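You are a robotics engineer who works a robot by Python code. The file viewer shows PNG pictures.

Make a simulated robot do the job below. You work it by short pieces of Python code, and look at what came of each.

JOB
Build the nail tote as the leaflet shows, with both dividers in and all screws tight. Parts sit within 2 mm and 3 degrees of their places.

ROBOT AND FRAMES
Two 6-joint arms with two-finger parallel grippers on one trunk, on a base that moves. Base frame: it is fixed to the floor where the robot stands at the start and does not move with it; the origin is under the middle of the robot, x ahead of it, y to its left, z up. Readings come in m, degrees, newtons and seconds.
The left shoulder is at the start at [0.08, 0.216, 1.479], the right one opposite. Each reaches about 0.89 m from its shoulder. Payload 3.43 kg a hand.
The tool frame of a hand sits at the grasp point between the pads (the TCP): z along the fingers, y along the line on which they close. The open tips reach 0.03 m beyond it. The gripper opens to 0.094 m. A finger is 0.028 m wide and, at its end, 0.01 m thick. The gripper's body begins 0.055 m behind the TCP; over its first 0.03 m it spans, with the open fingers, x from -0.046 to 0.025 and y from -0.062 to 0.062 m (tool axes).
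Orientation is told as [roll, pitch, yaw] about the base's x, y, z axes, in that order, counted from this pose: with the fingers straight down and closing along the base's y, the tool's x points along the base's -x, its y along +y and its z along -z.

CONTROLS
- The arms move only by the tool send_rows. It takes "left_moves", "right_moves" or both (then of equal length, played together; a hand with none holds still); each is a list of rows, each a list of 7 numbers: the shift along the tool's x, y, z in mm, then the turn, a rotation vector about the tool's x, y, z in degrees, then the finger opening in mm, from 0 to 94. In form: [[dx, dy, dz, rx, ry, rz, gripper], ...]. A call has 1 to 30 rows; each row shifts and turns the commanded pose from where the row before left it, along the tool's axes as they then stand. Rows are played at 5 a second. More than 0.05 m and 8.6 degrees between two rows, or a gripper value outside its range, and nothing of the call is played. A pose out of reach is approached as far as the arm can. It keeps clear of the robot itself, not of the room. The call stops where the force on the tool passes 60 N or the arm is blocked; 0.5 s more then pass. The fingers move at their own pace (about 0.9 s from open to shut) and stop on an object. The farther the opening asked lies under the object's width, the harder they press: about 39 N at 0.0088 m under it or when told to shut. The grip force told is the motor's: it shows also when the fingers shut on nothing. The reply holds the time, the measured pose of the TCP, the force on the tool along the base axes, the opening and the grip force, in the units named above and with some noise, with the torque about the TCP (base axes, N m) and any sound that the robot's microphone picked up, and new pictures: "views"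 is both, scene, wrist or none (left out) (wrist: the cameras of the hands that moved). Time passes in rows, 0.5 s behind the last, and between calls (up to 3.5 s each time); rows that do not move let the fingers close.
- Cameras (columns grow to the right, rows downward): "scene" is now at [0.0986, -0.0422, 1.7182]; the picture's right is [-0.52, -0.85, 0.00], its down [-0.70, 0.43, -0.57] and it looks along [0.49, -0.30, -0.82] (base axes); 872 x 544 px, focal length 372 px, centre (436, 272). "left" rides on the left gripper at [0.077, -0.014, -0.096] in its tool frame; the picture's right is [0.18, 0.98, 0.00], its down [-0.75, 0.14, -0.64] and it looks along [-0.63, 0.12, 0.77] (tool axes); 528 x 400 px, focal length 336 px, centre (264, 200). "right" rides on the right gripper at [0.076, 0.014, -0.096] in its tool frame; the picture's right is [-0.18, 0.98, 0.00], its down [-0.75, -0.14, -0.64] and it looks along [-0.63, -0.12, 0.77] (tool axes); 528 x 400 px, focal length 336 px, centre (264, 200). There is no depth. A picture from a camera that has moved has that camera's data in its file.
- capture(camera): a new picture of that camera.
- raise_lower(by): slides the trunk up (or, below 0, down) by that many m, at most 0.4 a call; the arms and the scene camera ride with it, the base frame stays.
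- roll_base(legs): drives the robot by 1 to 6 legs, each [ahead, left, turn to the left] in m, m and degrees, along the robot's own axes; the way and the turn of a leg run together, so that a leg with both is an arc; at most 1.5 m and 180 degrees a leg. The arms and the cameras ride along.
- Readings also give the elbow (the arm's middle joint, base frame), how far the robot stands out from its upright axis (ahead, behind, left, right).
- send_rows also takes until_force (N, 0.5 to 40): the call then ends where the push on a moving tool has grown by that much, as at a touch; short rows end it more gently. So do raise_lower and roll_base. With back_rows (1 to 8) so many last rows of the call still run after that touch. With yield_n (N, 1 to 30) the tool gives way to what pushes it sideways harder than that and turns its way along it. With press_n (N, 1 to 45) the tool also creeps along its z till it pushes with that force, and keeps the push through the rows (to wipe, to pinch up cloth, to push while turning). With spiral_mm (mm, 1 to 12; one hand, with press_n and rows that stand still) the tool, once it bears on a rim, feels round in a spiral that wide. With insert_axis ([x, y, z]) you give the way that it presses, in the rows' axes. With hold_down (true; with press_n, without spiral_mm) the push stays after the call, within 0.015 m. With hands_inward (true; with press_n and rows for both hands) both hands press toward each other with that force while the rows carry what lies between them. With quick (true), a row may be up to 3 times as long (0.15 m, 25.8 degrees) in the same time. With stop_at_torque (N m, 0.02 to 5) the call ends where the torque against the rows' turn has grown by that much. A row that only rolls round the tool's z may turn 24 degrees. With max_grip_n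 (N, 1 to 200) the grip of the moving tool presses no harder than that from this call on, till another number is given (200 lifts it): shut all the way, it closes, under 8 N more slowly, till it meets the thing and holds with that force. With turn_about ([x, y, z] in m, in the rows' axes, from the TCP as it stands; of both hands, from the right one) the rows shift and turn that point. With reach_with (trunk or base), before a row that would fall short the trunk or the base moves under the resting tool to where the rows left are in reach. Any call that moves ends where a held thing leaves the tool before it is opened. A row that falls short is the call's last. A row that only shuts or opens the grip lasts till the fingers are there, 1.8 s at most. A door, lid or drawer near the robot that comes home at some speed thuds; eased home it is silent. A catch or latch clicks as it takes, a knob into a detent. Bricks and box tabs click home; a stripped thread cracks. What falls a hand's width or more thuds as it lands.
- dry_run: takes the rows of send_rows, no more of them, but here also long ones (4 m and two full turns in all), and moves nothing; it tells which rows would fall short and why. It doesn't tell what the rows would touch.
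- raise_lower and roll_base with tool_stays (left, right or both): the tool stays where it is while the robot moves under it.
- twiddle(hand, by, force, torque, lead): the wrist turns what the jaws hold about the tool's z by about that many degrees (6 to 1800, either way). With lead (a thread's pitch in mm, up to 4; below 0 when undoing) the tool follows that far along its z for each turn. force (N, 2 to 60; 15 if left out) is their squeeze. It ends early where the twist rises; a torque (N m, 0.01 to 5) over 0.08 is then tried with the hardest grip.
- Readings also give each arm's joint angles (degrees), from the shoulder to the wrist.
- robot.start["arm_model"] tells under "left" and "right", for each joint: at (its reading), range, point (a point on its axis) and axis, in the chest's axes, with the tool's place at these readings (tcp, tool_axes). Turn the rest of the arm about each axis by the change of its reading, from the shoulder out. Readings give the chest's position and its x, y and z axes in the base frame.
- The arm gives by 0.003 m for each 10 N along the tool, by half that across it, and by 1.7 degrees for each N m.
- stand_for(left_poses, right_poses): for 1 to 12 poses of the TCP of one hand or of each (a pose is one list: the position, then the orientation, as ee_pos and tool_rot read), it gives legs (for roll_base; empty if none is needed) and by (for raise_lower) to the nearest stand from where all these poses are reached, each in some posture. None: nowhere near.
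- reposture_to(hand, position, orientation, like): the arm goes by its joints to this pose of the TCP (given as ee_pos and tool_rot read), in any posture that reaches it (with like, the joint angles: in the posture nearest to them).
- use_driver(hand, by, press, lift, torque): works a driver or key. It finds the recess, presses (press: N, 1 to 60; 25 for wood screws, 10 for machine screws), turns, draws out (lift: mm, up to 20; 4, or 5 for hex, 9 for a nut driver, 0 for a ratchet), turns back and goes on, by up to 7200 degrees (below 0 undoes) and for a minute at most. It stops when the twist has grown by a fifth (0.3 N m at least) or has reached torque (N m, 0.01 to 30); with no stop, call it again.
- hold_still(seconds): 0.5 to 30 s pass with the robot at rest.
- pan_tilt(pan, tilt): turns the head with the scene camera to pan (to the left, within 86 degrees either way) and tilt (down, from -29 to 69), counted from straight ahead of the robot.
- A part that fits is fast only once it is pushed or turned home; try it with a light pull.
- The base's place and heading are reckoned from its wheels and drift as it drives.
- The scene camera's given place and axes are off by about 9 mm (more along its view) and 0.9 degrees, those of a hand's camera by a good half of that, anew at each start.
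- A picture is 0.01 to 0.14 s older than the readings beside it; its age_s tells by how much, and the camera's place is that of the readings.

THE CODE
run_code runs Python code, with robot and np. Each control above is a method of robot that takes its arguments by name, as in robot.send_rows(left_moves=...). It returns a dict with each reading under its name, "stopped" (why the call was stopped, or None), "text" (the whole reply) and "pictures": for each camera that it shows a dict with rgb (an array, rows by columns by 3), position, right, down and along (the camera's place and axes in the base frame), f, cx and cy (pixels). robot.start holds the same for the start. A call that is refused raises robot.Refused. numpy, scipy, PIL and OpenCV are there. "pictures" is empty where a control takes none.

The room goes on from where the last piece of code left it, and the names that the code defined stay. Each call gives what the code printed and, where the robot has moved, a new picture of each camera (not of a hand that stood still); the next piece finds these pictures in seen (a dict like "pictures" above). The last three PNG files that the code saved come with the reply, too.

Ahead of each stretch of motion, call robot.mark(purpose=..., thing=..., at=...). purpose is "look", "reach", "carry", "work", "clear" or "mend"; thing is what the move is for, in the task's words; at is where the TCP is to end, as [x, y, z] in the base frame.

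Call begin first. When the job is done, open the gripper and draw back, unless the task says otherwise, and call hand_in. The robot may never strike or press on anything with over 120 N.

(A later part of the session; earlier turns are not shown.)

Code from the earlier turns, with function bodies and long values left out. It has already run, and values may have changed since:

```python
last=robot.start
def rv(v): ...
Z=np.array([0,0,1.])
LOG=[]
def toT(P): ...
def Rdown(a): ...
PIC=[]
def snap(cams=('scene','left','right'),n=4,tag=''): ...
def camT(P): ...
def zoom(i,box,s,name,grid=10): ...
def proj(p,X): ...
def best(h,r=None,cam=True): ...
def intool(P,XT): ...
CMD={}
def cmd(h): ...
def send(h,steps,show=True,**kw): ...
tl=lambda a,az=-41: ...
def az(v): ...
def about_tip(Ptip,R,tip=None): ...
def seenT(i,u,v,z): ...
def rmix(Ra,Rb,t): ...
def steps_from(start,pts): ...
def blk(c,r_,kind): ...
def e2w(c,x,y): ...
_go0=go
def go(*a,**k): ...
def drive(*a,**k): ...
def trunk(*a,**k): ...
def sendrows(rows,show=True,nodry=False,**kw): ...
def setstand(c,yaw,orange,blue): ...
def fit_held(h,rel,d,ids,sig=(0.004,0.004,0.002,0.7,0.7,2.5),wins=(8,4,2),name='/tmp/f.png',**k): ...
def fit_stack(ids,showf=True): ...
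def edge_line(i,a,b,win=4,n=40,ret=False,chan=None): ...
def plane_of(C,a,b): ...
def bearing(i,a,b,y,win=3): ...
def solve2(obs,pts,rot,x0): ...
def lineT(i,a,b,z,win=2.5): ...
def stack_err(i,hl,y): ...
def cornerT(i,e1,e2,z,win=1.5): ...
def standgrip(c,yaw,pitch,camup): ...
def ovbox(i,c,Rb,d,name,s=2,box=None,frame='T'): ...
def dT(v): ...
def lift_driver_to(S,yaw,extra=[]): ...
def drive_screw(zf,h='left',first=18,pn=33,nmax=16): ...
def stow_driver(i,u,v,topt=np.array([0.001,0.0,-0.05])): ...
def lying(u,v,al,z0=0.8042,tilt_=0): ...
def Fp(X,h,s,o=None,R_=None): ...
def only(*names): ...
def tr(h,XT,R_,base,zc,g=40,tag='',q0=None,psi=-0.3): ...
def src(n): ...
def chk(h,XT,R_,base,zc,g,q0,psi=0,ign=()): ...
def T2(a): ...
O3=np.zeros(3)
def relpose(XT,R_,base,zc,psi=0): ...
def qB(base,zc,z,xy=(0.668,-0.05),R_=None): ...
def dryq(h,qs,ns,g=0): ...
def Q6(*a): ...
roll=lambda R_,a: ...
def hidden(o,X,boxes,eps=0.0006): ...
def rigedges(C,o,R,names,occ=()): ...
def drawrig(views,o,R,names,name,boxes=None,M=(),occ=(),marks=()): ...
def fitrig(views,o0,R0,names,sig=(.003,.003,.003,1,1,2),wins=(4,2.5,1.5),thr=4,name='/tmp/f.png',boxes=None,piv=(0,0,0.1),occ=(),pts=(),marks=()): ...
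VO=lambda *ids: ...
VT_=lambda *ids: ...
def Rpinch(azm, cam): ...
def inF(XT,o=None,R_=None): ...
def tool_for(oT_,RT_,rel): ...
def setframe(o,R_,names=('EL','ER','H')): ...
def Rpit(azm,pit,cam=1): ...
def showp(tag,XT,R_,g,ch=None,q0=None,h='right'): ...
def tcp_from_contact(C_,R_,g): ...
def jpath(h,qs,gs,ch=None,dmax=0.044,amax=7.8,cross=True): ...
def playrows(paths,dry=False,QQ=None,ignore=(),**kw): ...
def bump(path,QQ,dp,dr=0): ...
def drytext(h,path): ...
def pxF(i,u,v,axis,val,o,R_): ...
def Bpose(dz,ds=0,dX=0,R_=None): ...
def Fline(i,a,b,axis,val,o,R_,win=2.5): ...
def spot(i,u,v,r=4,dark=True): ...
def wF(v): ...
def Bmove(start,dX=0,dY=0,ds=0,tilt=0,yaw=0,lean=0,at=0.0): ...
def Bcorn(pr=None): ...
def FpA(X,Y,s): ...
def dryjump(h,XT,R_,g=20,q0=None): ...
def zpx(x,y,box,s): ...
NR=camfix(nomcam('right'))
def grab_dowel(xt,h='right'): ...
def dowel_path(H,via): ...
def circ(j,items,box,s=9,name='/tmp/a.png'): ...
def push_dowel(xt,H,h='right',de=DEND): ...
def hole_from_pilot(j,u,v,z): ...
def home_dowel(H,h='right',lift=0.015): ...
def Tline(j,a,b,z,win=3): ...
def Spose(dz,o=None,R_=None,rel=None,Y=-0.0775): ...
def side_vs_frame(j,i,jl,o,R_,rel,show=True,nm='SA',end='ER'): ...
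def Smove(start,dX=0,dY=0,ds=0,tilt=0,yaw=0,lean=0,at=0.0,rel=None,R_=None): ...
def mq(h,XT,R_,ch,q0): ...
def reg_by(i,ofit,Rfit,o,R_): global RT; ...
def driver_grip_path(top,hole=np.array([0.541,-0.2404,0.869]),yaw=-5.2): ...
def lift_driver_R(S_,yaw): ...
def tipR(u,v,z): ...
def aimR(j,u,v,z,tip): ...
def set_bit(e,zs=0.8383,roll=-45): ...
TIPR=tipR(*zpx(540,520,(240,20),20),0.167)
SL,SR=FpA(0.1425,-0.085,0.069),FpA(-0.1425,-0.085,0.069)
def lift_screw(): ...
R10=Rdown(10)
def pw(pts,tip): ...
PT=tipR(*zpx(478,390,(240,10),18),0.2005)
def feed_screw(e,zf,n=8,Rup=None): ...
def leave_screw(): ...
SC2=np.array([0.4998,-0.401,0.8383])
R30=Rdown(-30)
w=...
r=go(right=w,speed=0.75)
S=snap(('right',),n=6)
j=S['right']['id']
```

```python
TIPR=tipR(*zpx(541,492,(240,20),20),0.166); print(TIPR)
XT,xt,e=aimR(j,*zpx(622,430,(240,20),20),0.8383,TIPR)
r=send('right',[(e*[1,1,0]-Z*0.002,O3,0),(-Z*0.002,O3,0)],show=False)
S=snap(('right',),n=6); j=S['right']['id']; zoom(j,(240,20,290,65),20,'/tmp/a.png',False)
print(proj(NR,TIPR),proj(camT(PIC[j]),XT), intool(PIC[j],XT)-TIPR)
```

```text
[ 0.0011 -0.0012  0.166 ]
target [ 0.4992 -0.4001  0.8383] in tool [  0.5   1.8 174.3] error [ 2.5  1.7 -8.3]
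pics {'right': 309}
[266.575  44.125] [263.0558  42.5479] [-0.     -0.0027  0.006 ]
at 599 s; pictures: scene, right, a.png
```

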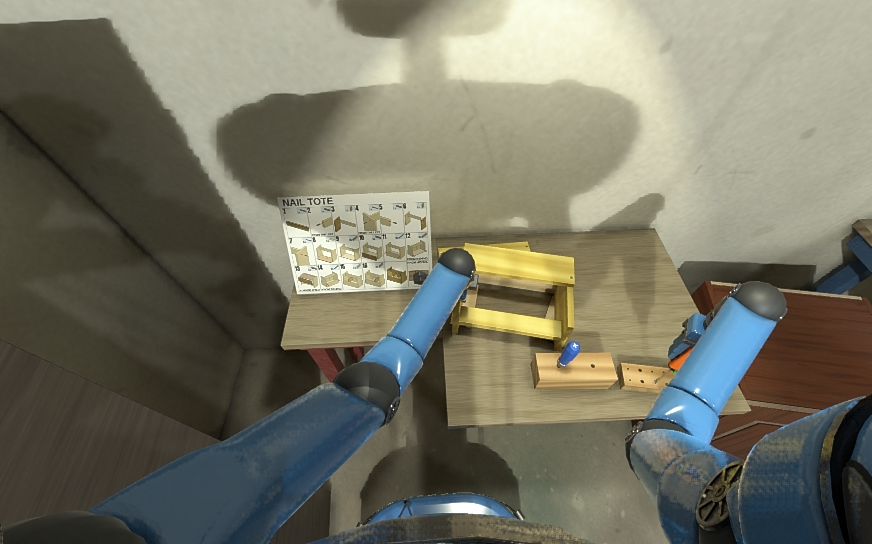

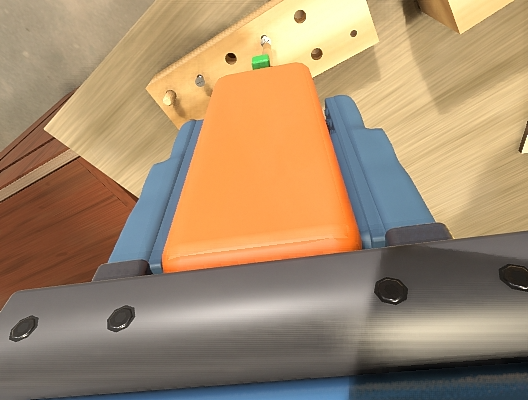

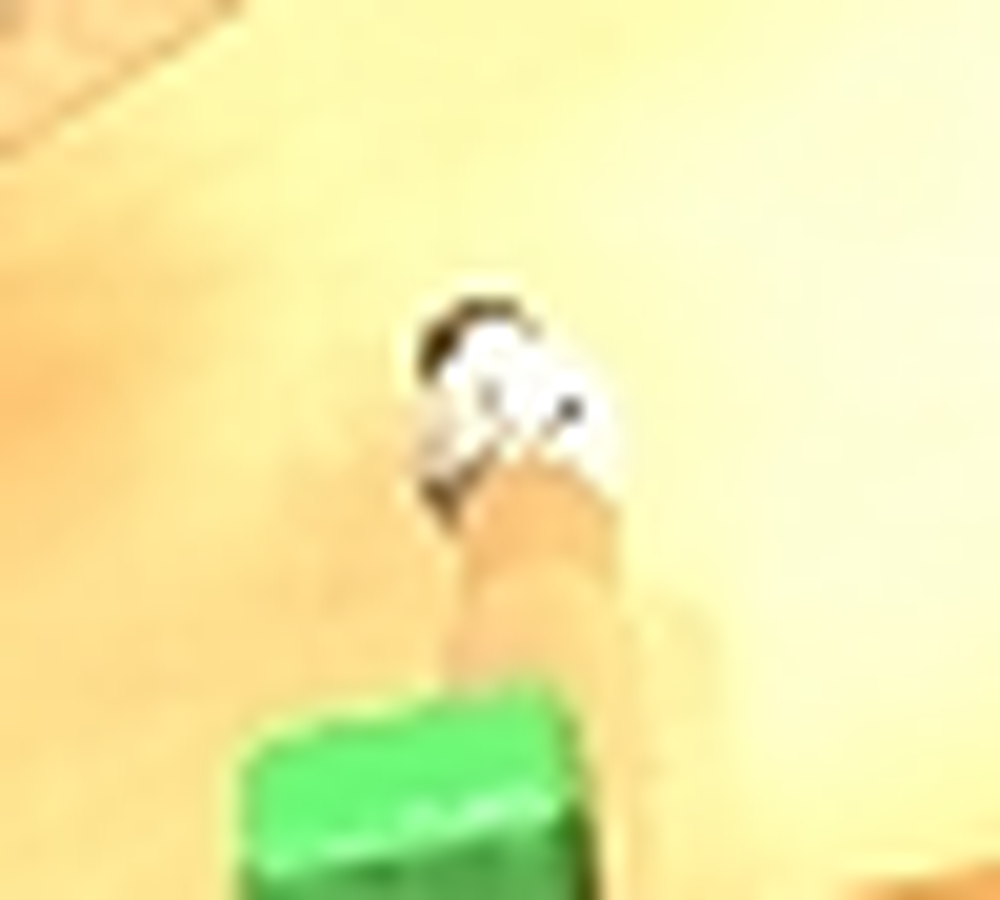

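```python
XT,xt,e=aimR(j,*zpx(520,442,(240,20),20),0.8383,TIPR)
r=set_bit(e)
S=snap(('right',),n=6); j=S['right']['id']; zoom(j,(240,20,290,65),20,'/tmp/a.png',False)
```

```text
target [ 0.4999 -0.3983  0.8383] in tool [  1.4  -1.9 172. ] error [-0.7 -0.4 -6. ]
touch True 166.4 [0.3, 0.3, -4.1]
after roll 165.2 [-0.5, -0.2, 7.1] [0.06, -0.09, 0.02] None None yaw 15.089894386030313
pics {'right': 310}
at 603 s; pictures: scene, right, a.png
```

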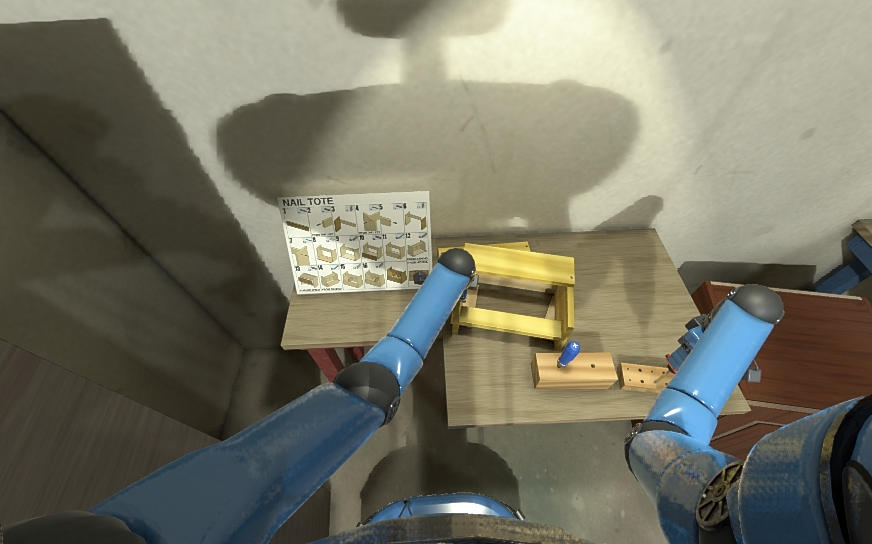

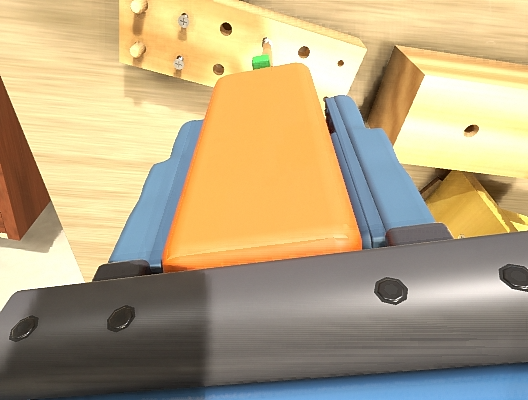

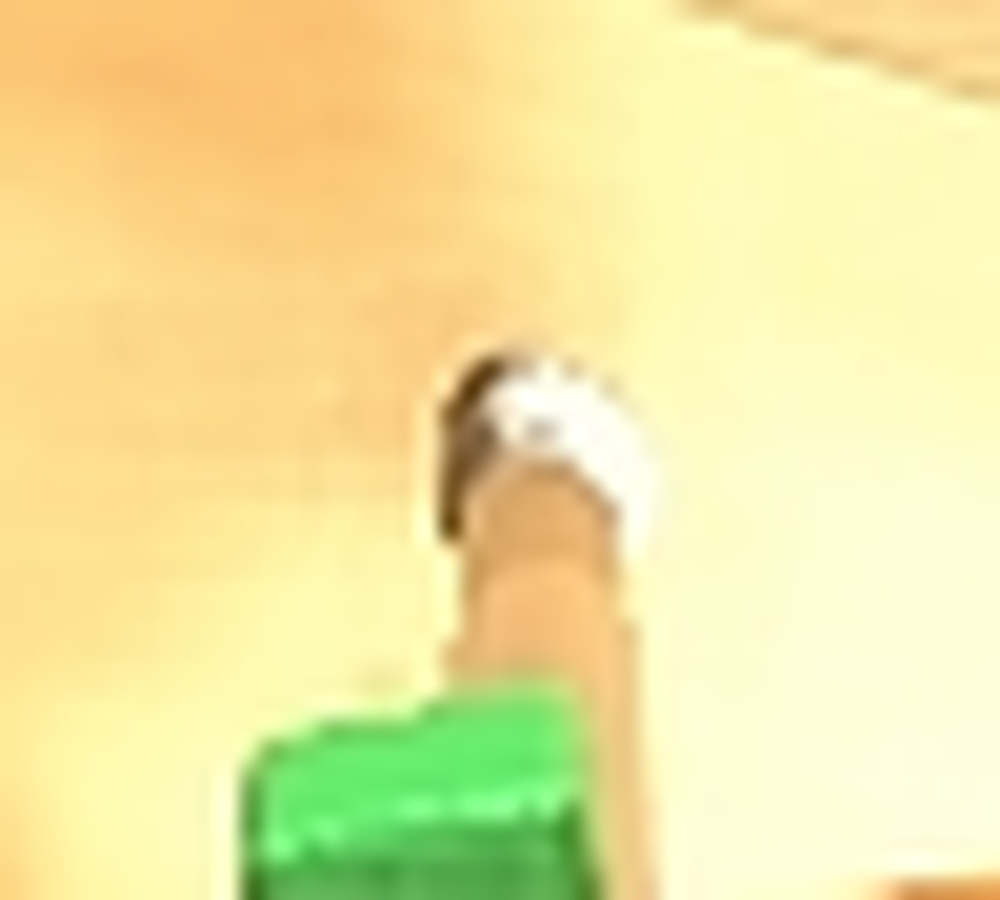

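```python
import inspect
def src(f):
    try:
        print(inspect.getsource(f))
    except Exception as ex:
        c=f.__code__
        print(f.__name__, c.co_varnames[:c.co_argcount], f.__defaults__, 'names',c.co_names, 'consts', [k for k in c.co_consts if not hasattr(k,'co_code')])
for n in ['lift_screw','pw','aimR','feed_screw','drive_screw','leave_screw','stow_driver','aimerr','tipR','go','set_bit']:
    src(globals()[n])
```

```text
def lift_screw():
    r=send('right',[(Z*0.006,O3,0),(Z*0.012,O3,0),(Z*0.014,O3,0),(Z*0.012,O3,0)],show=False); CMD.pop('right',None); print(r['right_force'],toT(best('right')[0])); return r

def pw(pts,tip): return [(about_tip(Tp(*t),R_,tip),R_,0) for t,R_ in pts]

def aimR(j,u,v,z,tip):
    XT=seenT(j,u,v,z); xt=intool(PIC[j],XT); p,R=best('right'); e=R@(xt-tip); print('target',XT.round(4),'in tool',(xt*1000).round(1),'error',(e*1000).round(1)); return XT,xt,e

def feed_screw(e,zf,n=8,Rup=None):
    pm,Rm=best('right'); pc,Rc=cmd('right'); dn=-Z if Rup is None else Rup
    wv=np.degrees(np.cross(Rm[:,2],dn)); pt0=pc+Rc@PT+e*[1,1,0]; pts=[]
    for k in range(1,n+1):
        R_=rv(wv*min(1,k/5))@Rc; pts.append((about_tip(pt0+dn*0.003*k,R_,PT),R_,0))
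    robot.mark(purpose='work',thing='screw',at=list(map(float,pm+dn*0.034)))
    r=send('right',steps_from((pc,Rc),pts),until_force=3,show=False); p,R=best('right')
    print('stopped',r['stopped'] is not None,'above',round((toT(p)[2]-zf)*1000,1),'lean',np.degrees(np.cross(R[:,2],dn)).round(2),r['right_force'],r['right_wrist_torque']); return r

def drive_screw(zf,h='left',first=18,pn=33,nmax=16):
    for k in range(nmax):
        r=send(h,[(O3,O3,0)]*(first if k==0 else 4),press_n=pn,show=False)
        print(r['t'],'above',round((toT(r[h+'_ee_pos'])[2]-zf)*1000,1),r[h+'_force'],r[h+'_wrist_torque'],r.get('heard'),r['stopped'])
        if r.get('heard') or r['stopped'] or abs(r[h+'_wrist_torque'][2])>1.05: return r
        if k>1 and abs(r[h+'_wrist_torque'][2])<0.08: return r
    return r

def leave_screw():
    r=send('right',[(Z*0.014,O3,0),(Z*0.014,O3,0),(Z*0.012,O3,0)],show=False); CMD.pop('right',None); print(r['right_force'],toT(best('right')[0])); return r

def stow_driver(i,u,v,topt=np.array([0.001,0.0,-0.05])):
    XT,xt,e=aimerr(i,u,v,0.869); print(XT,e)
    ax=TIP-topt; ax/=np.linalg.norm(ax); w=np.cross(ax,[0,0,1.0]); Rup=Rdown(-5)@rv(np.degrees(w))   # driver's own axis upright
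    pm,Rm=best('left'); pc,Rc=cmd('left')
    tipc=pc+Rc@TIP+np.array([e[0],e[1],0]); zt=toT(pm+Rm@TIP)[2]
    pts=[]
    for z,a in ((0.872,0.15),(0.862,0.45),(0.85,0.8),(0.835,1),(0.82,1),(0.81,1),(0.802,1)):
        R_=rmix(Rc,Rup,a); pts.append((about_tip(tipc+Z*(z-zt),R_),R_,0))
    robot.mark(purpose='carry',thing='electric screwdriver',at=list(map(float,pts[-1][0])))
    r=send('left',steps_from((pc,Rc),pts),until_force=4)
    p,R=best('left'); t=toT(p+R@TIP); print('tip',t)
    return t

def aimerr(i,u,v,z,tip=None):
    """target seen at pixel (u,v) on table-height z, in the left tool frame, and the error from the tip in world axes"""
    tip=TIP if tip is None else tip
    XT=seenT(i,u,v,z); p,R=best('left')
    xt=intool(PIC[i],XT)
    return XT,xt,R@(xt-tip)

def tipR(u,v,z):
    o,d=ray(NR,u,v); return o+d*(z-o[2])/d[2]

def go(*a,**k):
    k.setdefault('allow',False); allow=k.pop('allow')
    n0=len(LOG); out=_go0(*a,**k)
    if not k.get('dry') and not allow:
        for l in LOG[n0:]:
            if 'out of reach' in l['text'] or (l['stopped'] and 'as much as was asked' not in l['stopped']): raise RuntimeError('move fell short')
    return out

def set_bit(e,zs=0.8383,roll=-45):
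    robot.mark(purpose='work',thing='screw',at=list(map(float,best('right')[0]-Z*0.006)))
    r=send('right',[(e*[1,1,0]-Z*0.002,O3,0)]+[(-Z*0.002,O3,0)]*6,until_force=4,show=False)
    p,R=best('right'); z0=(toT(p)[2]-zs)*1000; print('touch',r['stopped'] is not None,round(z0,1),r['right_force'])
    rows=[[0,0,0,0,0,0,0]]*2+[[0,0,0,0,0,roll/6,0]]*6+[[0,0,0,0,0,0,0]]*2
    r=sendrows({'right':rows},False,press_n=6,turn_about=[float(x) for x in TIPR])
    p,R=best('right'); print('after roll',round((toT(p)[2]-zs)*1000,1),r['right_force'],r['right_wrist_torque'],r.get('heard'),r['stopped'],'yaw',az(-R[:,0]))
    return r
at 603 s; pictures: none, as the robot has not moved
```

```python
robot.mark(purpose='carry',thing='screw',at=list(map(float,best('right')[0]+Z*0.044)))
r=lift_screw()
ids=snap(['right'],1) if False else None
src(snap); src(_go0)
print(r['right_joints'] if 'right_joints' in r else [k for k in r.keys()])
```

```text
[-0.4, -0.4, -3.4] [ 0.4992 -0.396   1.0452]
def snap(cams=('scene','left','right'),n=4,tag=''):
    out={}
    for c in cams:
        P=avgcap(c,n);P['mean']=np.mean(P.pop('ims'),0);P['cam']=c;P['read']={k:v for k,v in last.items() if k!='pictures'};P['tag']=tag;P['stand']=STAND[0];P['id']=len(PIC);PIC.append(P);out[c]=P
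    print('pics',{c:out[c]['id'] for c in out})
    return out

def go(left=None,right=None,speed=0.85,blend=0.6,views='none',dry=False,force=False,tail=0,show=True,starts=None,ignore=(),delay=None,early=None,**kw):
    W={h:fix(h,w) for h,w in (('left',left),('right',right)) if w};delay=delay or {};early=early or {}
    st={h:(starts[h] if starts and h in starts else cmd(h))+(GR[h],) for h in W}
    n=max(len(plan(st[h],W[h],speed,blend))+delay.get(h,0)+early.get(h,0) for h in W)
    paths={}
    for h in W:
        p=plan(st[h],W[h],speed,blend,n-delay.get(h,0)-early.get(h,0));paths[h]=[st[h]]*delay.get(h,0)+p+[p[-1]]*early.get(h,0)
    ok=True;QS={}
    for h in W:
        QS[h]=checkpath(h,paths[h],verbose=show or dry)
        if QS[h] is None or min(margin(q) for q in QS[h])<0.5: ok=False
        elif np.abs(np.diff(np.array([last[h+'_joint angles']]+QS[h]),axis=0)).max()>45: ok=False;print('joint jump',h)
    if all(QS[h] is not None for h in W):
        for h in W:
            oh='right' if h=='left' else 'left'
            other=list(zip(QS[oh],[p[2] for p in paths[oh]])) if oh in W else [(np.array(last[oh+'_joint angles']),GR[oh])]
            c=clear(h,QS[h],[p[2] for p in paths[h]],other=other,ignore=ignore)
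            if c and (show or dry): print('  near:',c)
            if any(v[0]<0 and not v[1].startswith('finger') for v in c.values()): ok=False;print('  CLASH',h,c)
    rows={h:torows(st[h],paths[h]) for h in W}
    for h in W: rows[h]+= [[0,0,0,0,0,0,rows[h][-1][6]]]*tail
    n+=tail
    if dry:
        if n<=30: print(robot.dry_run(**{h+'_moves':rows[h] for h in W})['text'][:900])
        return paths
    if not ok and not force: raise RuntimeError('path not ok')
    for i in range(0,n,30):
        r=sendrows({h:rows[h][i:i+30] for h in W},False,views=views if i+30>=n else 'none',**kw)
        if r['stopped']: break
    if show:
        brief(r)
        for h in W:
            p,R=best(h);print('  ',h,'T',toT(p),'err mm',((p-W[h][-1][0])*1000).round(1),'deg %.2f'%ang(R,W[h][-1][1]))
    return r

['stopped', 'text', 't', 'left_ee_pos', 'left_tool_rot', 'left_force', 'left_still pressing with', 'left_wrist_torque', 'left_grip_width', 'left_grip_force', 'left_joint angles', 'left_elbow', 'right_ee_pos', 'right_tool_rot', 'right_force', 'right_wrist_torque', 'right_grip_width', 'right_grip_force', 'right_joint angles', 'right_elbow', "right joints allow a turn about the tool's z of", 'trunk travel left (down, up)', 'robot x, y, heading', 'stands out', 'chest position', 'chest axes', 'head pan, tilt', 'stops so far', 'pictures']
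at 606 s; pictures: scene, right
```

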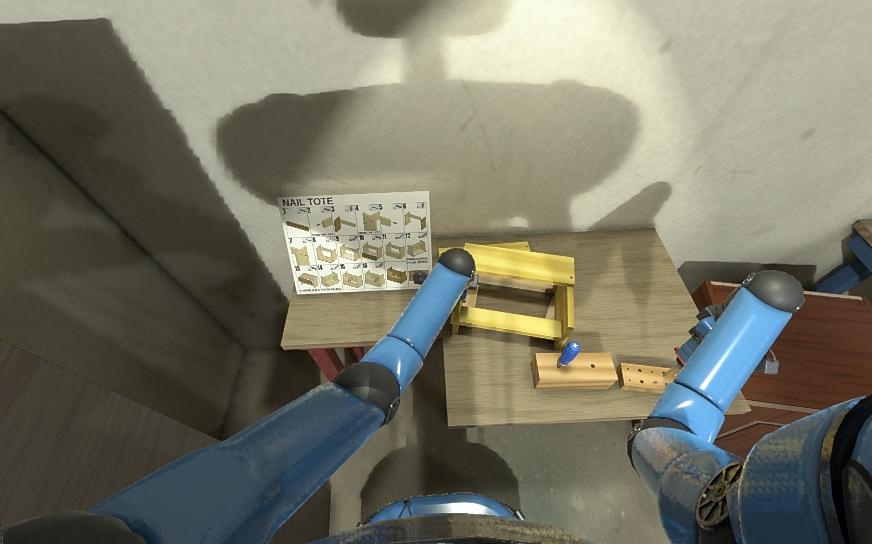

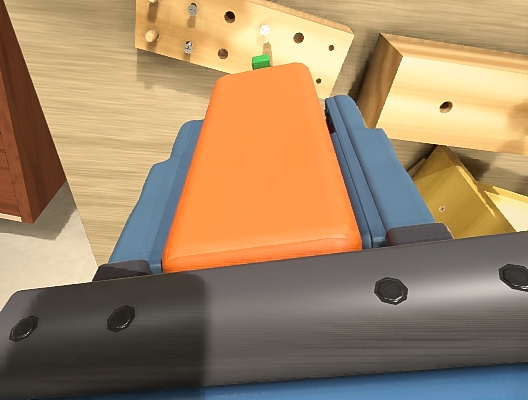

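```python
o=snap(['right'],4); j=o['right']['id']
zoom(j,(240,10,290,65),18,'/tmp/a.png',False)
print(SL, PT, toT(best('right')[0]), last['right_joint angles'])
W=pw([((0.62,-0.39,0.885),tl(4,-38)@Rdown(12)),((0.735,-0.32,0.962),tl(6,-26)@Rdown(8)),((0.80,-0.17,0.985),Rdown(5)),((0.8174,0.03,0.980),Rdown(5)),((SL[0],SL[1],SL[2]+0.007),Rdown(5))],PT)
p=go(right=W,dry=True,speed=0.7,blend=0.5)
```

```text
pics {'right': 311}
[0.8174 0.0583 0.9612] [ 0.0017 -0.0015  0.2005] [ 0.4992 -0.396   1.0452] [47.6, 20.2, 0.0, 90.2, -0.1, -110.3, -62.0]
right rows 21 min margin 4.7 max step 5.4 end [  -9.   60.    0.   41.    0. -101.    5.]
every row is in reach
at 606 s; pictures: scene, a.png
```

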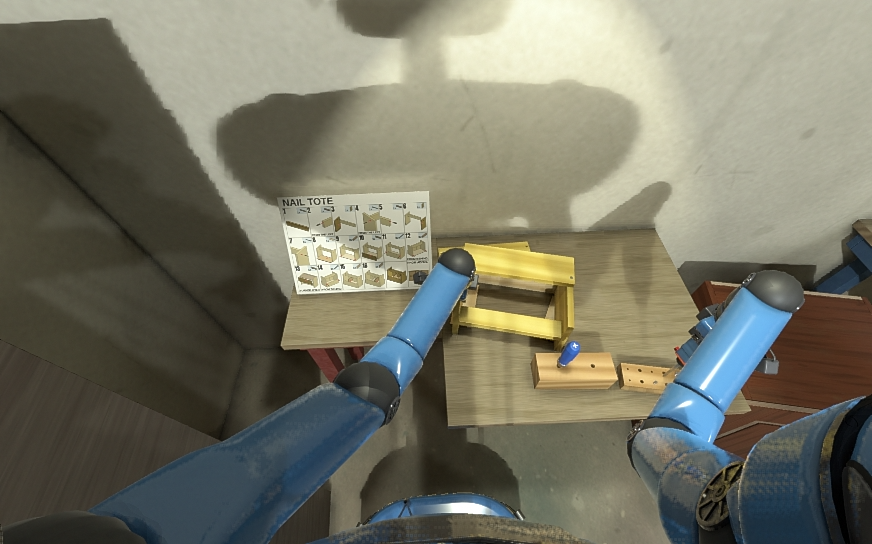

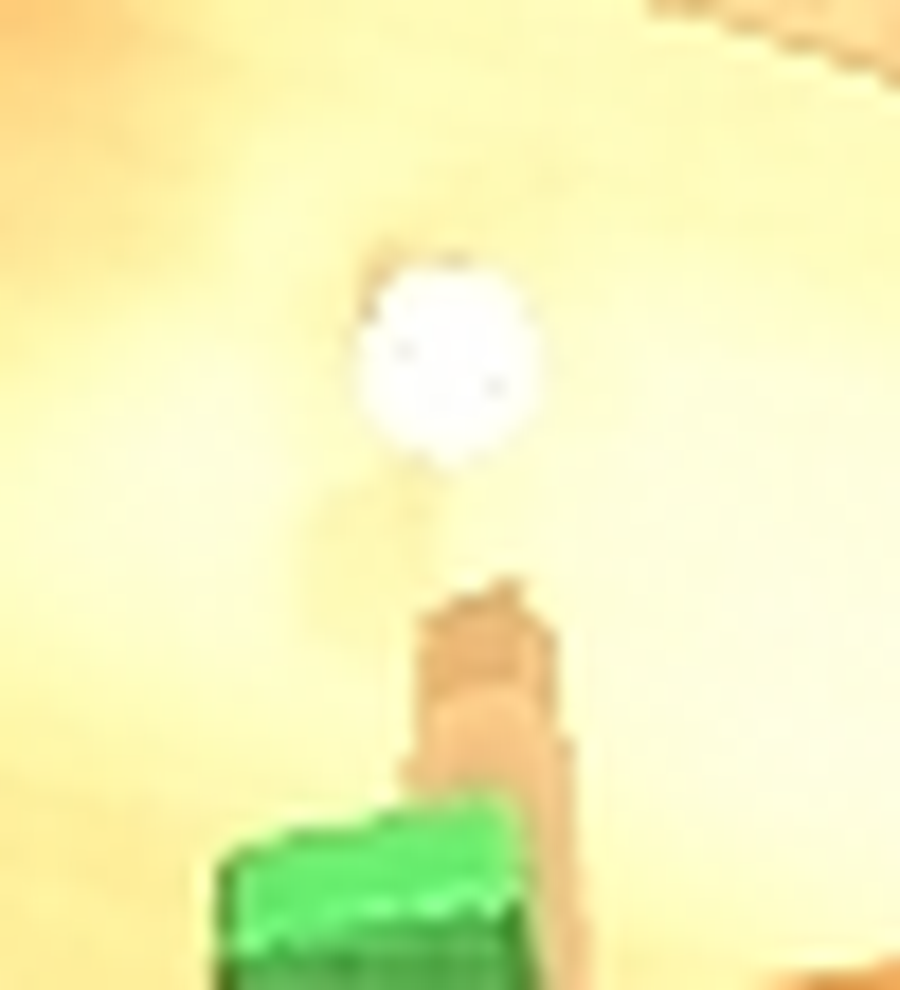

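```python
for P in PIC[296:]:
    print(P['id'],P['cam'],P['read']['t'],toT(np.array(P['read']['right_ee_pos'])).round(4),P['read']['right_force'])
from PIL import Image
def tile(ids,box,s,fn):
    ims=[]
    for i in ids:
        a=np.clip(PIC[i]['mean'],0,255).astype(np.uint8)[box[1]:box[3],box[0]:box[2]]
        ims.append(np.array(Image.fromarray(a).resize((a.shape[1]*s,a.shape[0]*s),Image.BICUBIC)))
    Image.fromarray(np.hstack(ims)).save(fn)
ids=[P['id'] for P in PIC[300:] if P['cam']=='right']
print(ids)
tile(ids[-8:-4],(235,5,295,75),6,'/tmp/a.png'); tile(ids[-4:],(235,5,295,75),6,'/tmp/b.png')
```

```text
296 right 575.5 [ 0.532  -0.4035  1.0168] [-0.4, -0.6, -3.8]
297 right 576.3 [ 0.5307 -0.4057  1.0094] [0.2, -0.3, -3.2]
298 right 579.8 [ 0.5299 -0.4045  1.0033] [0.1, -1.2, 3.8]
299 right 581.9 [ 0.5282 -0.4048  1.0453] [0.0, 0.1, -2.4]
300 right 584.7 [ 0.7459 -0.2135  1.1706] [0.0, -0.4, -2.9]
301 scene 584.7 [ 0.7459 -0.2135  1.1706] [0.0, -0.4, -2.9]
302 right 585.3 [ 0.7406 -0.2173  1.1629] [-0.6, -0.8, -2.6]
303 right 587.6 [ 0.7474 -0.2186  1.1419] [-0.8, -0.6, -2.0]
304 scene 594.2 [ 0.7459 -0.2174  1.1244] [-2.2, 1.0, 30.1]
305 left 594.2 [ 0.7459 -0.2174  1.1244] [-2.2, 1.0, 30.1]
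306 right 594.2 [ 0.7459 -0.2174  1.1244] [-2.2, 1.0, 30.1]
307 right 595.4 [ 0.7476 -0.2181  1.1448] [0.0, 0.5, -4.2]
308 right 598.0 [ 0.4991 -0.4015  1.014 ] [-0.6, 0.4, -3.6]
309 right 598.6 [ 0.5024 -0.398   1.0087] [-0.3, 0.3, -3.2]
310 right 602.3 [ 0.4994 -0.3969  1.0031] [-0.5, -0.2, 7.1]
311 right 606.3 [ 0.4995 -0.3963  1.0448] [-0.4, -0.4, -3.4]
[300, 302, 303, 306, 307, 308, 309, 310, 311]
at 606 s; pictures: a.png, b.png
```

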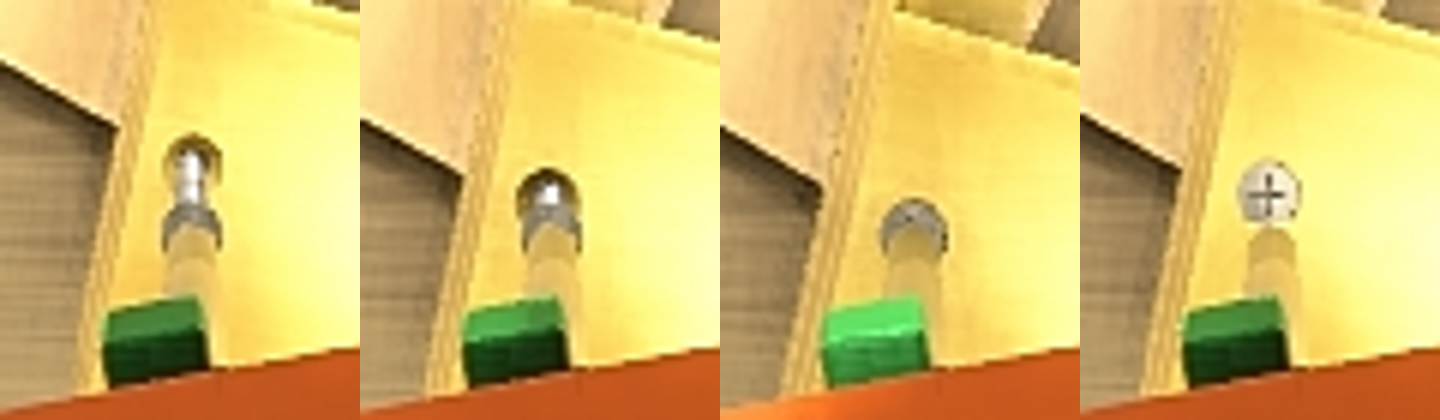

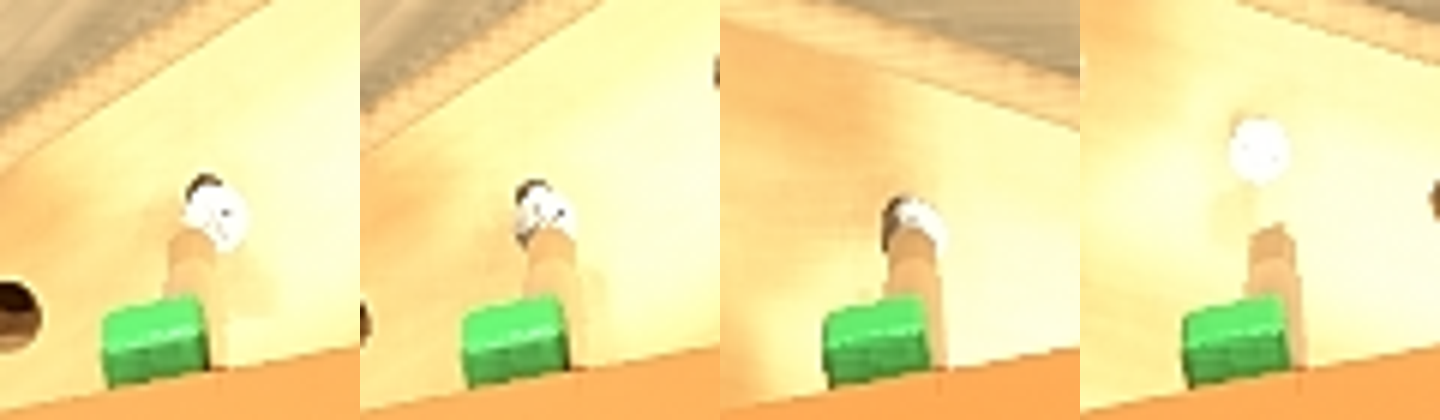

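```python
tile([296,297,298,299],(245,15,290,65),8,'/tmp/a.png'); tile([308,309,310,311],(245,15,290,65),8,'/tmp/b.png')
for l in LOG[-22:]:
    t=l['text']; print(t[:60].replace('\n',' '), l['stopped'])
print(LOG[-1].keys())
for i in (296,297,298,299,308,309,310,311):
    rd=PIC[i]['read']; print(i,rd['t'],rd['right_tool_rot'],rd['right_force'],rd['right_wrist_torque'])
```

```text
t: 563.8 left_ee_pos: [0.7155, 0.0429, 1.0397] left_tool_rot None
t: 566.9 left_ee_pos: [0.7273, -0.0828, 0.9855] left_tool_ro None
t: 568.6 left_ee_pos: [0.727, -0.0839, 0.9766] left_tool_rot None
t: 571.2 left_ee_pos: [0.7272, -0.0841, 0.9766] left_tool_ro None
t: 572.7 left_ee_pos: [0.7273, -0.0842, 0.9766] left_tool_ro None
t: 575.5 left_ee_pos: [0.7274, -0.0843, 0.9765] left_tool_ro None
t: 576.3 left_ee_pos: [0.7275, -0.0844, 0.9765] left_tool_ro None
t: 577.7 left_ee_pos: [0.7275, -0.0844, 0.9765] left_tool_ro stopped in row 4 (right hand): the force on the tool changed by as much as was asked; the commanded pose now lies on the row's line, as far along as the tool got
t: 579.8 left_ee_pos: [0.7278, -0.0832, 0.9774] left_tool_ro None
t: 581.9 left_ee_pos: [0.7279, -0.0833, 0.9774] left_tool_ro None
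t: 584.7 left_ee_pos: [0.728, -0.0834, 0.9774] left_tool_rot None
t: 585.3 left_ee_pos: [0.7281, -0.0835, 0.9774] left_tool_ro None
t: 587.6 left_ee_pos: [0.7281, -0.0835, 0.9774] left_tool_ro stopped in row 8 (right hand): the force on the tool changed by as much as was asked; the commanded pose now lies on the row's line, as far along as the tool got
t: 591.7 left_ee_pos: [0.7274, -0.0829, 0.9774] left_tool_ro None
t: 593.0 left_ee_pos: [0.7273, -0.0828, 0.9774] left_tool_ro None
t: 594.2 left_ee_pos: [0.7273, -0.0828, 0.9774] left_tool_ro None
t: 595.4 left_ee_pos: [0.7278, -0.0831, 0.9774] left_tool_ro None
t: 598.0 left_ee_pos: [0.7279, -0.0833, 0.9774] left_tool_ro None
t: 598.6 left_ee_pos: [0.728, -0.0833, 0.9774] left_tool_rot None
t: 600.1 left_ee_pos: [0.728, -0.0834, 0.9774] left_tool_rot stopped in row 5 (right hand): the force on the tool changed by as much as was asked; the commanded pose now lies on the row's line, as far along as the tool got
t: 602.3 left_ee_pos: [0.7281, -0.0834, 0.9774] left_tool_ro None
t: 606.3 left_ee_pos: [0.7281, -0.0836, 0.9774] left_tool_ro None
dict_keys(['stopped', 'text', 't', 'left_ee_pos', 'left_tool_rot', 'left_force', 'left_still pressing with', 'left_wrist_torque', 'left_grip_width', 'left_grip_force', 'left_joint angles', 'left_elbow', 'right_ee_pos', 'right_tool_rot', 'right_force', 'right_wrist_torque', 'right_grip_width', 'right_grip_force', 'right_joint angles', 'right_elbow', "right joints allow a turn about the tool's z of", 'trunk travel left (down, up)', 'robot x, y, heading', 'stands out', 'chest position', 'chest axes', 'head pan, tilt', 'stops so far'])
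296 575.5 [0.0, 0.1, -43.4] [-0.4, -0.6, -3.8] [-0.02, -0.04, -0.02]
297 576.3 [-0.1, 0.0, -43.4] [0.2, -0.3, -3.2] [-0.02, -0.02, 0.02]
298 579.8 [-0.2, -0.1, 1.8] [0.1, -1.2, 3.8] [-0.1, -0.01, 0.03]
299 581.9 [0.1, 0.2, 1.5] [0.0, 0.1, -2.4] [0.03, -0.05, 0.03]
308 598.0 [-0.1, -0.2, -43.6] [-0.6, 0.4, -3.6] [-0.01, 0.02, 0.0]
309 598.6 [-0.2, -0.1, -43.5] [-0.3, 0.3, -3.2] [0.0, -0.01, -0.02]
310 602.3 [-0.2, 0.1, 1.5] [-0.5, -0.2, 7.1] [0.06, -0.09, 0.02]
311 606.3 [-0.2, -0.1, 1.3] [-0.4, -0.4, -3.4] [-0.01, -0.02, 0.04]
at 606 s; pictures: a.png, b.png
```

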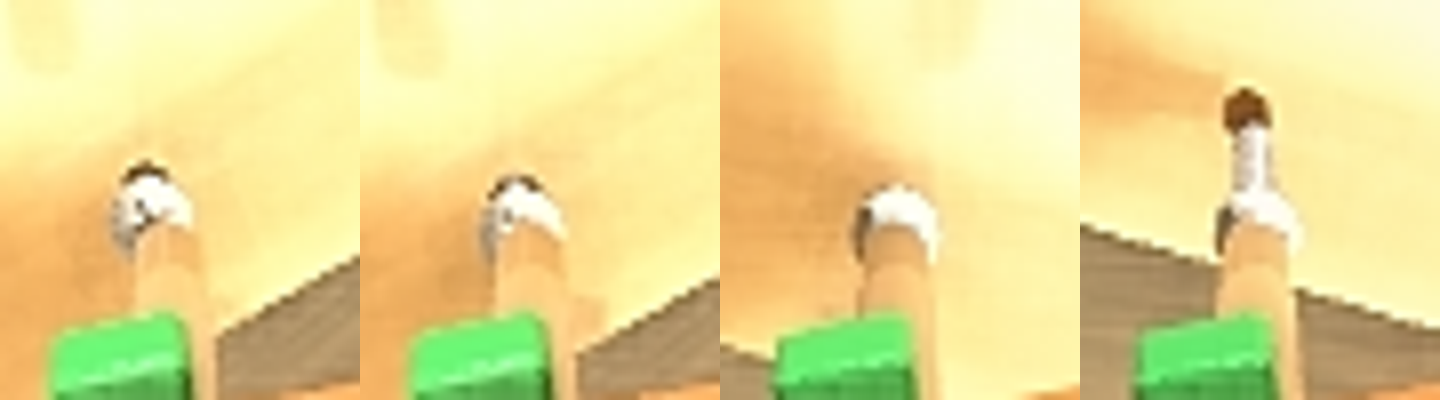

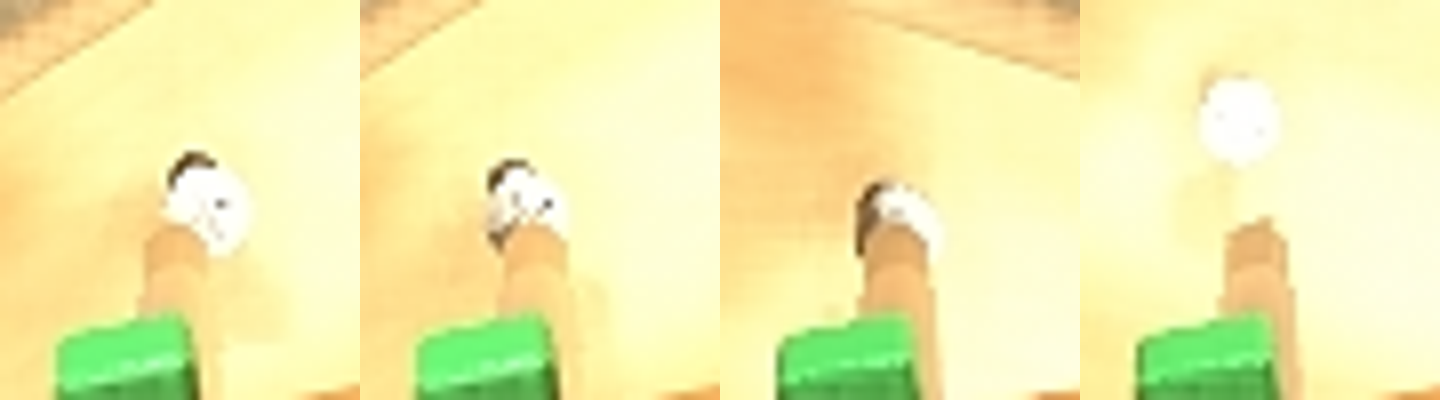

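```python
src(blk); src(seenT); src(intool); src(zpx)
box=(245,15,290,65)
def P8(x,y): return (245+(x+0.5)/8-0.5,15+(y+0.5)/8-0.5)
for i,hd,ho in ((308,(208,210),(193,177)),(309,(528-360,205),(515-360,185)),(310,(902-720,226),(880-720,205)),(311,(1240-1080,120),(1228-1080,100)),(296,(152,215),(145,185)),(297,(522-360,225),(518-360,198)),(299,(1258-1080,228),(1247-1080,110))):
    print(i,'head',seenT(i,*P8(*hd),0.8383).round(4),'hole',seenT(i,*P8(*ho),0.8302).round(4), 'tip',toT(np.array(PIC[i]['read']['right_ee_pos'])+ (lambda R:R@TIPR)(Rrpy(PIC[i]['read']['right_tool_rot'])) ).round(4) if 'Rrpy' in globals() else '')
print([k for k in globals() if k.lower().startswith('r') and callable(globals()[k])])
```

```text
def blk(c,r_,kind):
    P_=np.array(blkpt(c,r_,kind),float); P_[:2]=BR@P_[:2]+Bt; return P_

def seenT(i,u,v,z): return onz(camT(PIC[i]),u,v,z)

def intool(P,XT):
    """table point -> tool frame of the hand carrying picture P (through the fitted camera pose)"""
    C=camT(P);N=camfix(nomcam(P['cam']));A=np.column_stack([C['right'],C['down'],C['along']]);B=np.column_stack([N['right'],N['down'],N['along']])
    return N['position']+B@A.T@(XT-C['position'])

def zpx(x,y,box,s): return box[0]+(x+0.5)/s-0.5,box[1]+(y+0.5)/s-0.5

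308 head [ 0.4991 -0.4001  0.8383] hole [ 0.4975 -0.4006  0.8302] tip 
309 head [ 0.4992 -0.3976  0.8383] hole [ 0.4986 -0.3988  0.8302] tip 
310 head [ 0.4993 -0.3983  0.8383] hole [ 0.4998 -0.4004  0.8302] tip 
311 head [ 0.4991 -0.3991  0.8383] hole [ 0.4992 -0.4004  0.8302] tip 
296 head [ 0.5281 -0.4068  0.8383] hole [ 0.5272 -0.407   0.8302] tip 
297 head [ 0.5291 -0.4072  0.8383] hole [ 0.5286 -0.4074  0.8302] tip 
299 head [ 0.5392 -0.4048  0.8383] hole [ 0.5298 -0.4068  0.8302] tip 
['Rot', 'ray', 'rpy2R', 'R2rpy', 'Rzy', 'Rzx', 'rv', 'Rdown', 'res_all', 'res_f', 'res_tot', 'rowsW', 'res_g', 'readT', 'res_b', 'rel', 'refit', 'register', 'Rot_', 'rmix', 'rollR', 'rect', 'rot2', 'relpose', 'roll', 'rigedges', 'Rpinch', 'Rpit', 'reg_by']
at 606 s; pictures: none, as the robot has not moved
```

```python
XT,xt,e=aimR(311,*zpx(1240-1080-4,120-6,(245,15,290,65),8),0.8383,TIPR)
pm,Rm=best('right')
tgt=pm+e+Z*0.007
robot.mark(purpose='mend',thing='screw',at=list(map(float,tgt)))
r=go(right=[(tgt,Rm,0)],speed=0.5,tail=1,show=False)
o=snap(['right'],4); j=o['right']['id']; print(toT(best('right')[0]))
zoom(j,(240,20,290,65),20,'/tmp/a.png',False)
```

```text
target [ 0.4986 -0.3995  0.8383] in tool [  2.1  -3.1 207.5] error [ -0.9  -2.1 -41.5]
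pics {'right': 312}
[ 0.4988 -0.3992  1.0109]
at 607 s; pictures: scene, right, a.png
```

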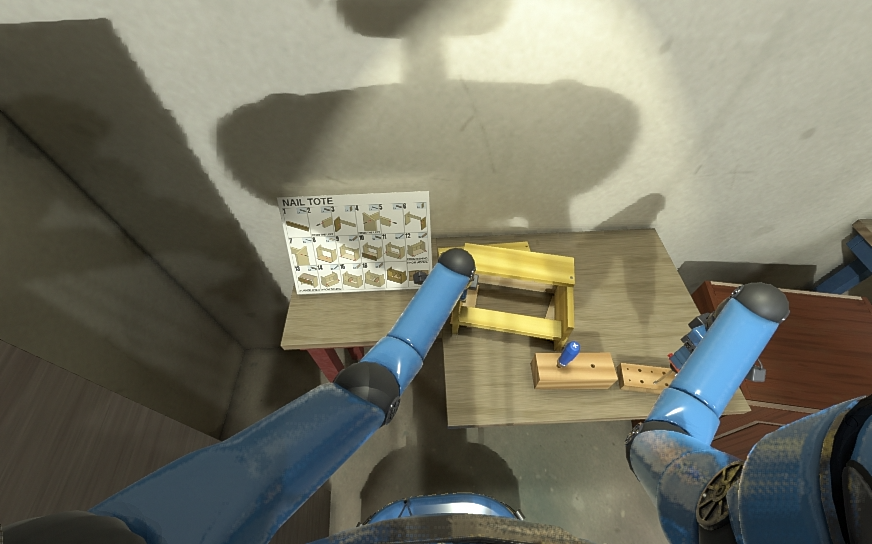

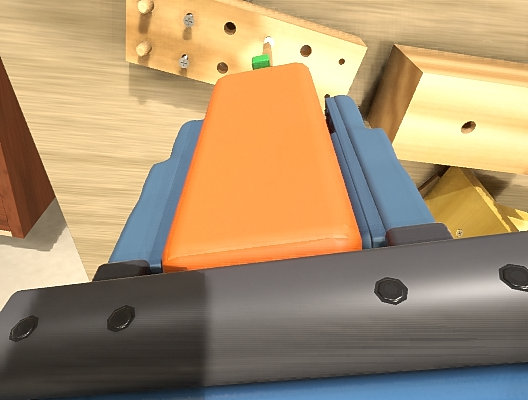

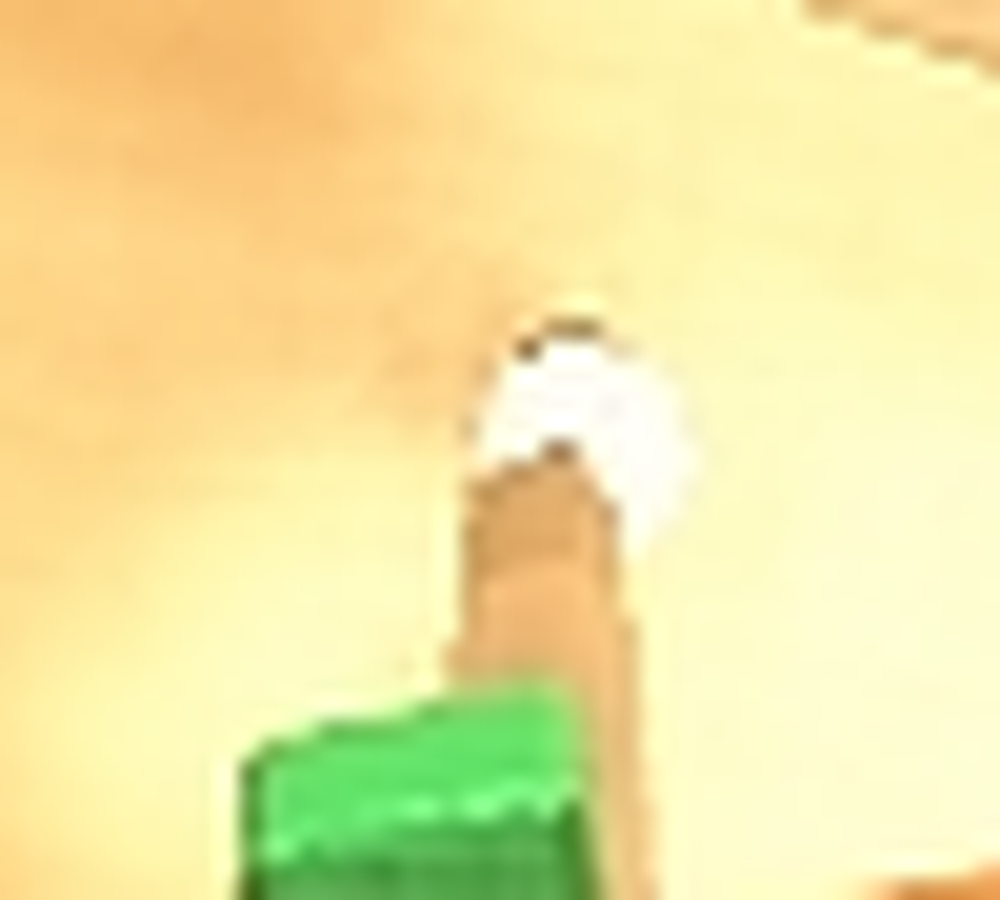

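```python
box=(240,20,290,65)
XT,xt,e=aimR(312,*zpx(583,452,box,20),0.8383,TIPR)
print('hole',seenT(312,*zpx(562,395,box,20),0.8302))
e2=e*[1,1,0]*0.6
robot.mark(purpose='mend',thing='screw',at=list(map(float,best('right')[0]-Z*0.007)))
r=send('right',[(e2-Z*0.002,O3,0)]+[(-Z*0.002,O3,0)]*6,until_force=3,show=False)
p,R=best('right'); print('touch',r['stopped'] is not None,round((toT(p)[2]-0.8383)*1000,1),toT(p),r['right_force'],r['right_wrist_torque'])
o=snap(['right'],4); j=o['right']['id']
zoom(j,(240,20,290,65),20,'/tmp/a.png',False)
```

```text
target [ 0.4984 -0.3992  0.8383] in tool [  0.7   0.3 171.8] error [ 0.4  1.5 -5.8]
hole [ 0.4986 -0.4     0.8302]
touch True 164.8 [ 0.5    -0.3983  1.0031] [0.1, 0.3, -3.7] [-0.02, 0.0, 0.01]
pics {'right': 313}
at 609 s; pictures: scene, right, a.png
```

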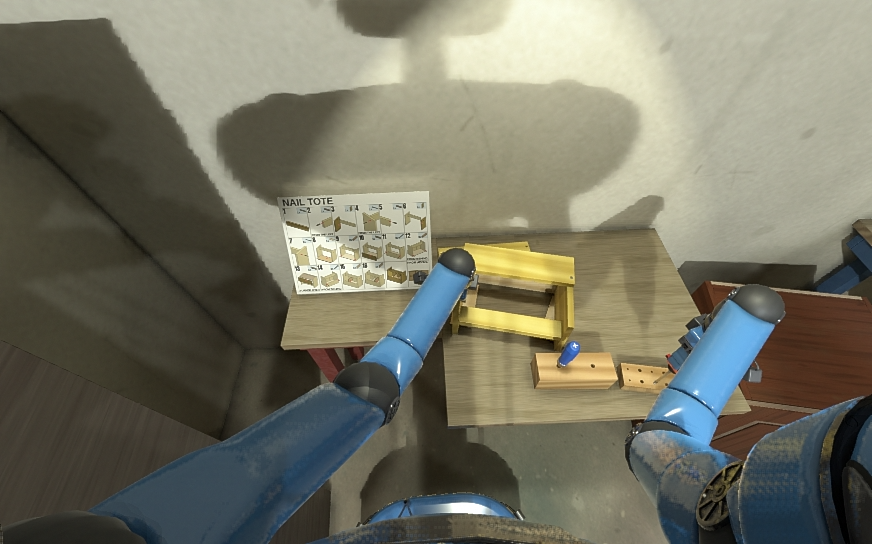

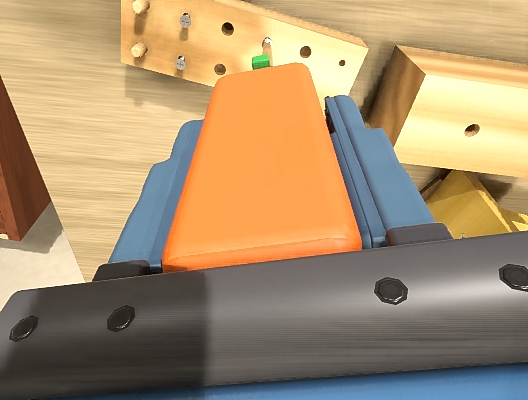

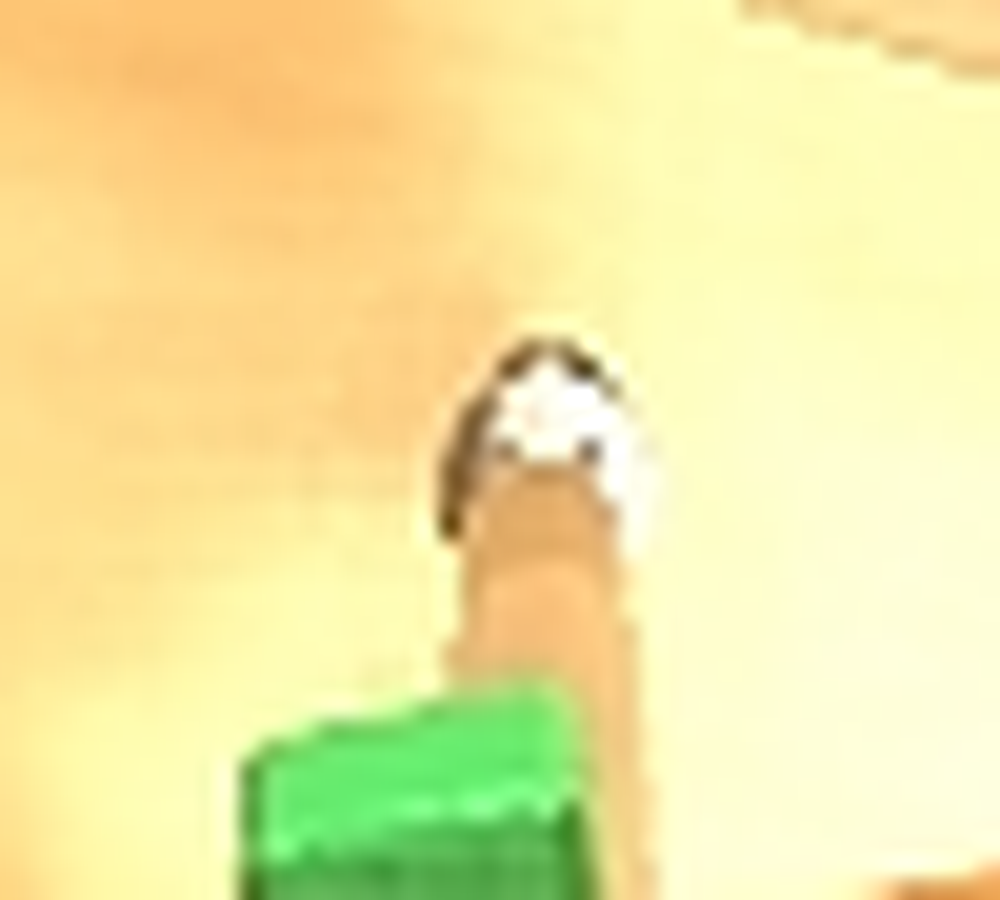

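```python
rows=[[0,0,0,0,0,0,0]]*1+[[0,0,0,0,0,6,0]]*4+[[0,0,0,0,0,0,0]]*2
r=sendrows({'right':rows},False,press_n=5,turn_about=[float(x) for x in TIPR])
p,R=best('right'); print('after roll',round((toT(p)[2]-0.8383)*1000,1),toT(p),r['right_force'],r['right_wrist_torque'],r.get('heard'),r['stopped'],'yaw',az(-R[:,0]))
o=snap(['right'],4); j=o['right']['id']
zoom(j,(240,20,290,65),20,'/tmp/a.png',False)
```

```text
after roll 165.5 [ 0.5009 -0.399   1.0038] [1.0, 0.3, -0.4] [0.03, -0.02, 0.0] None None yaw -9.205798912552236
pics {'right': 314}
at 611 s; pictures: scene, right, a.png
```

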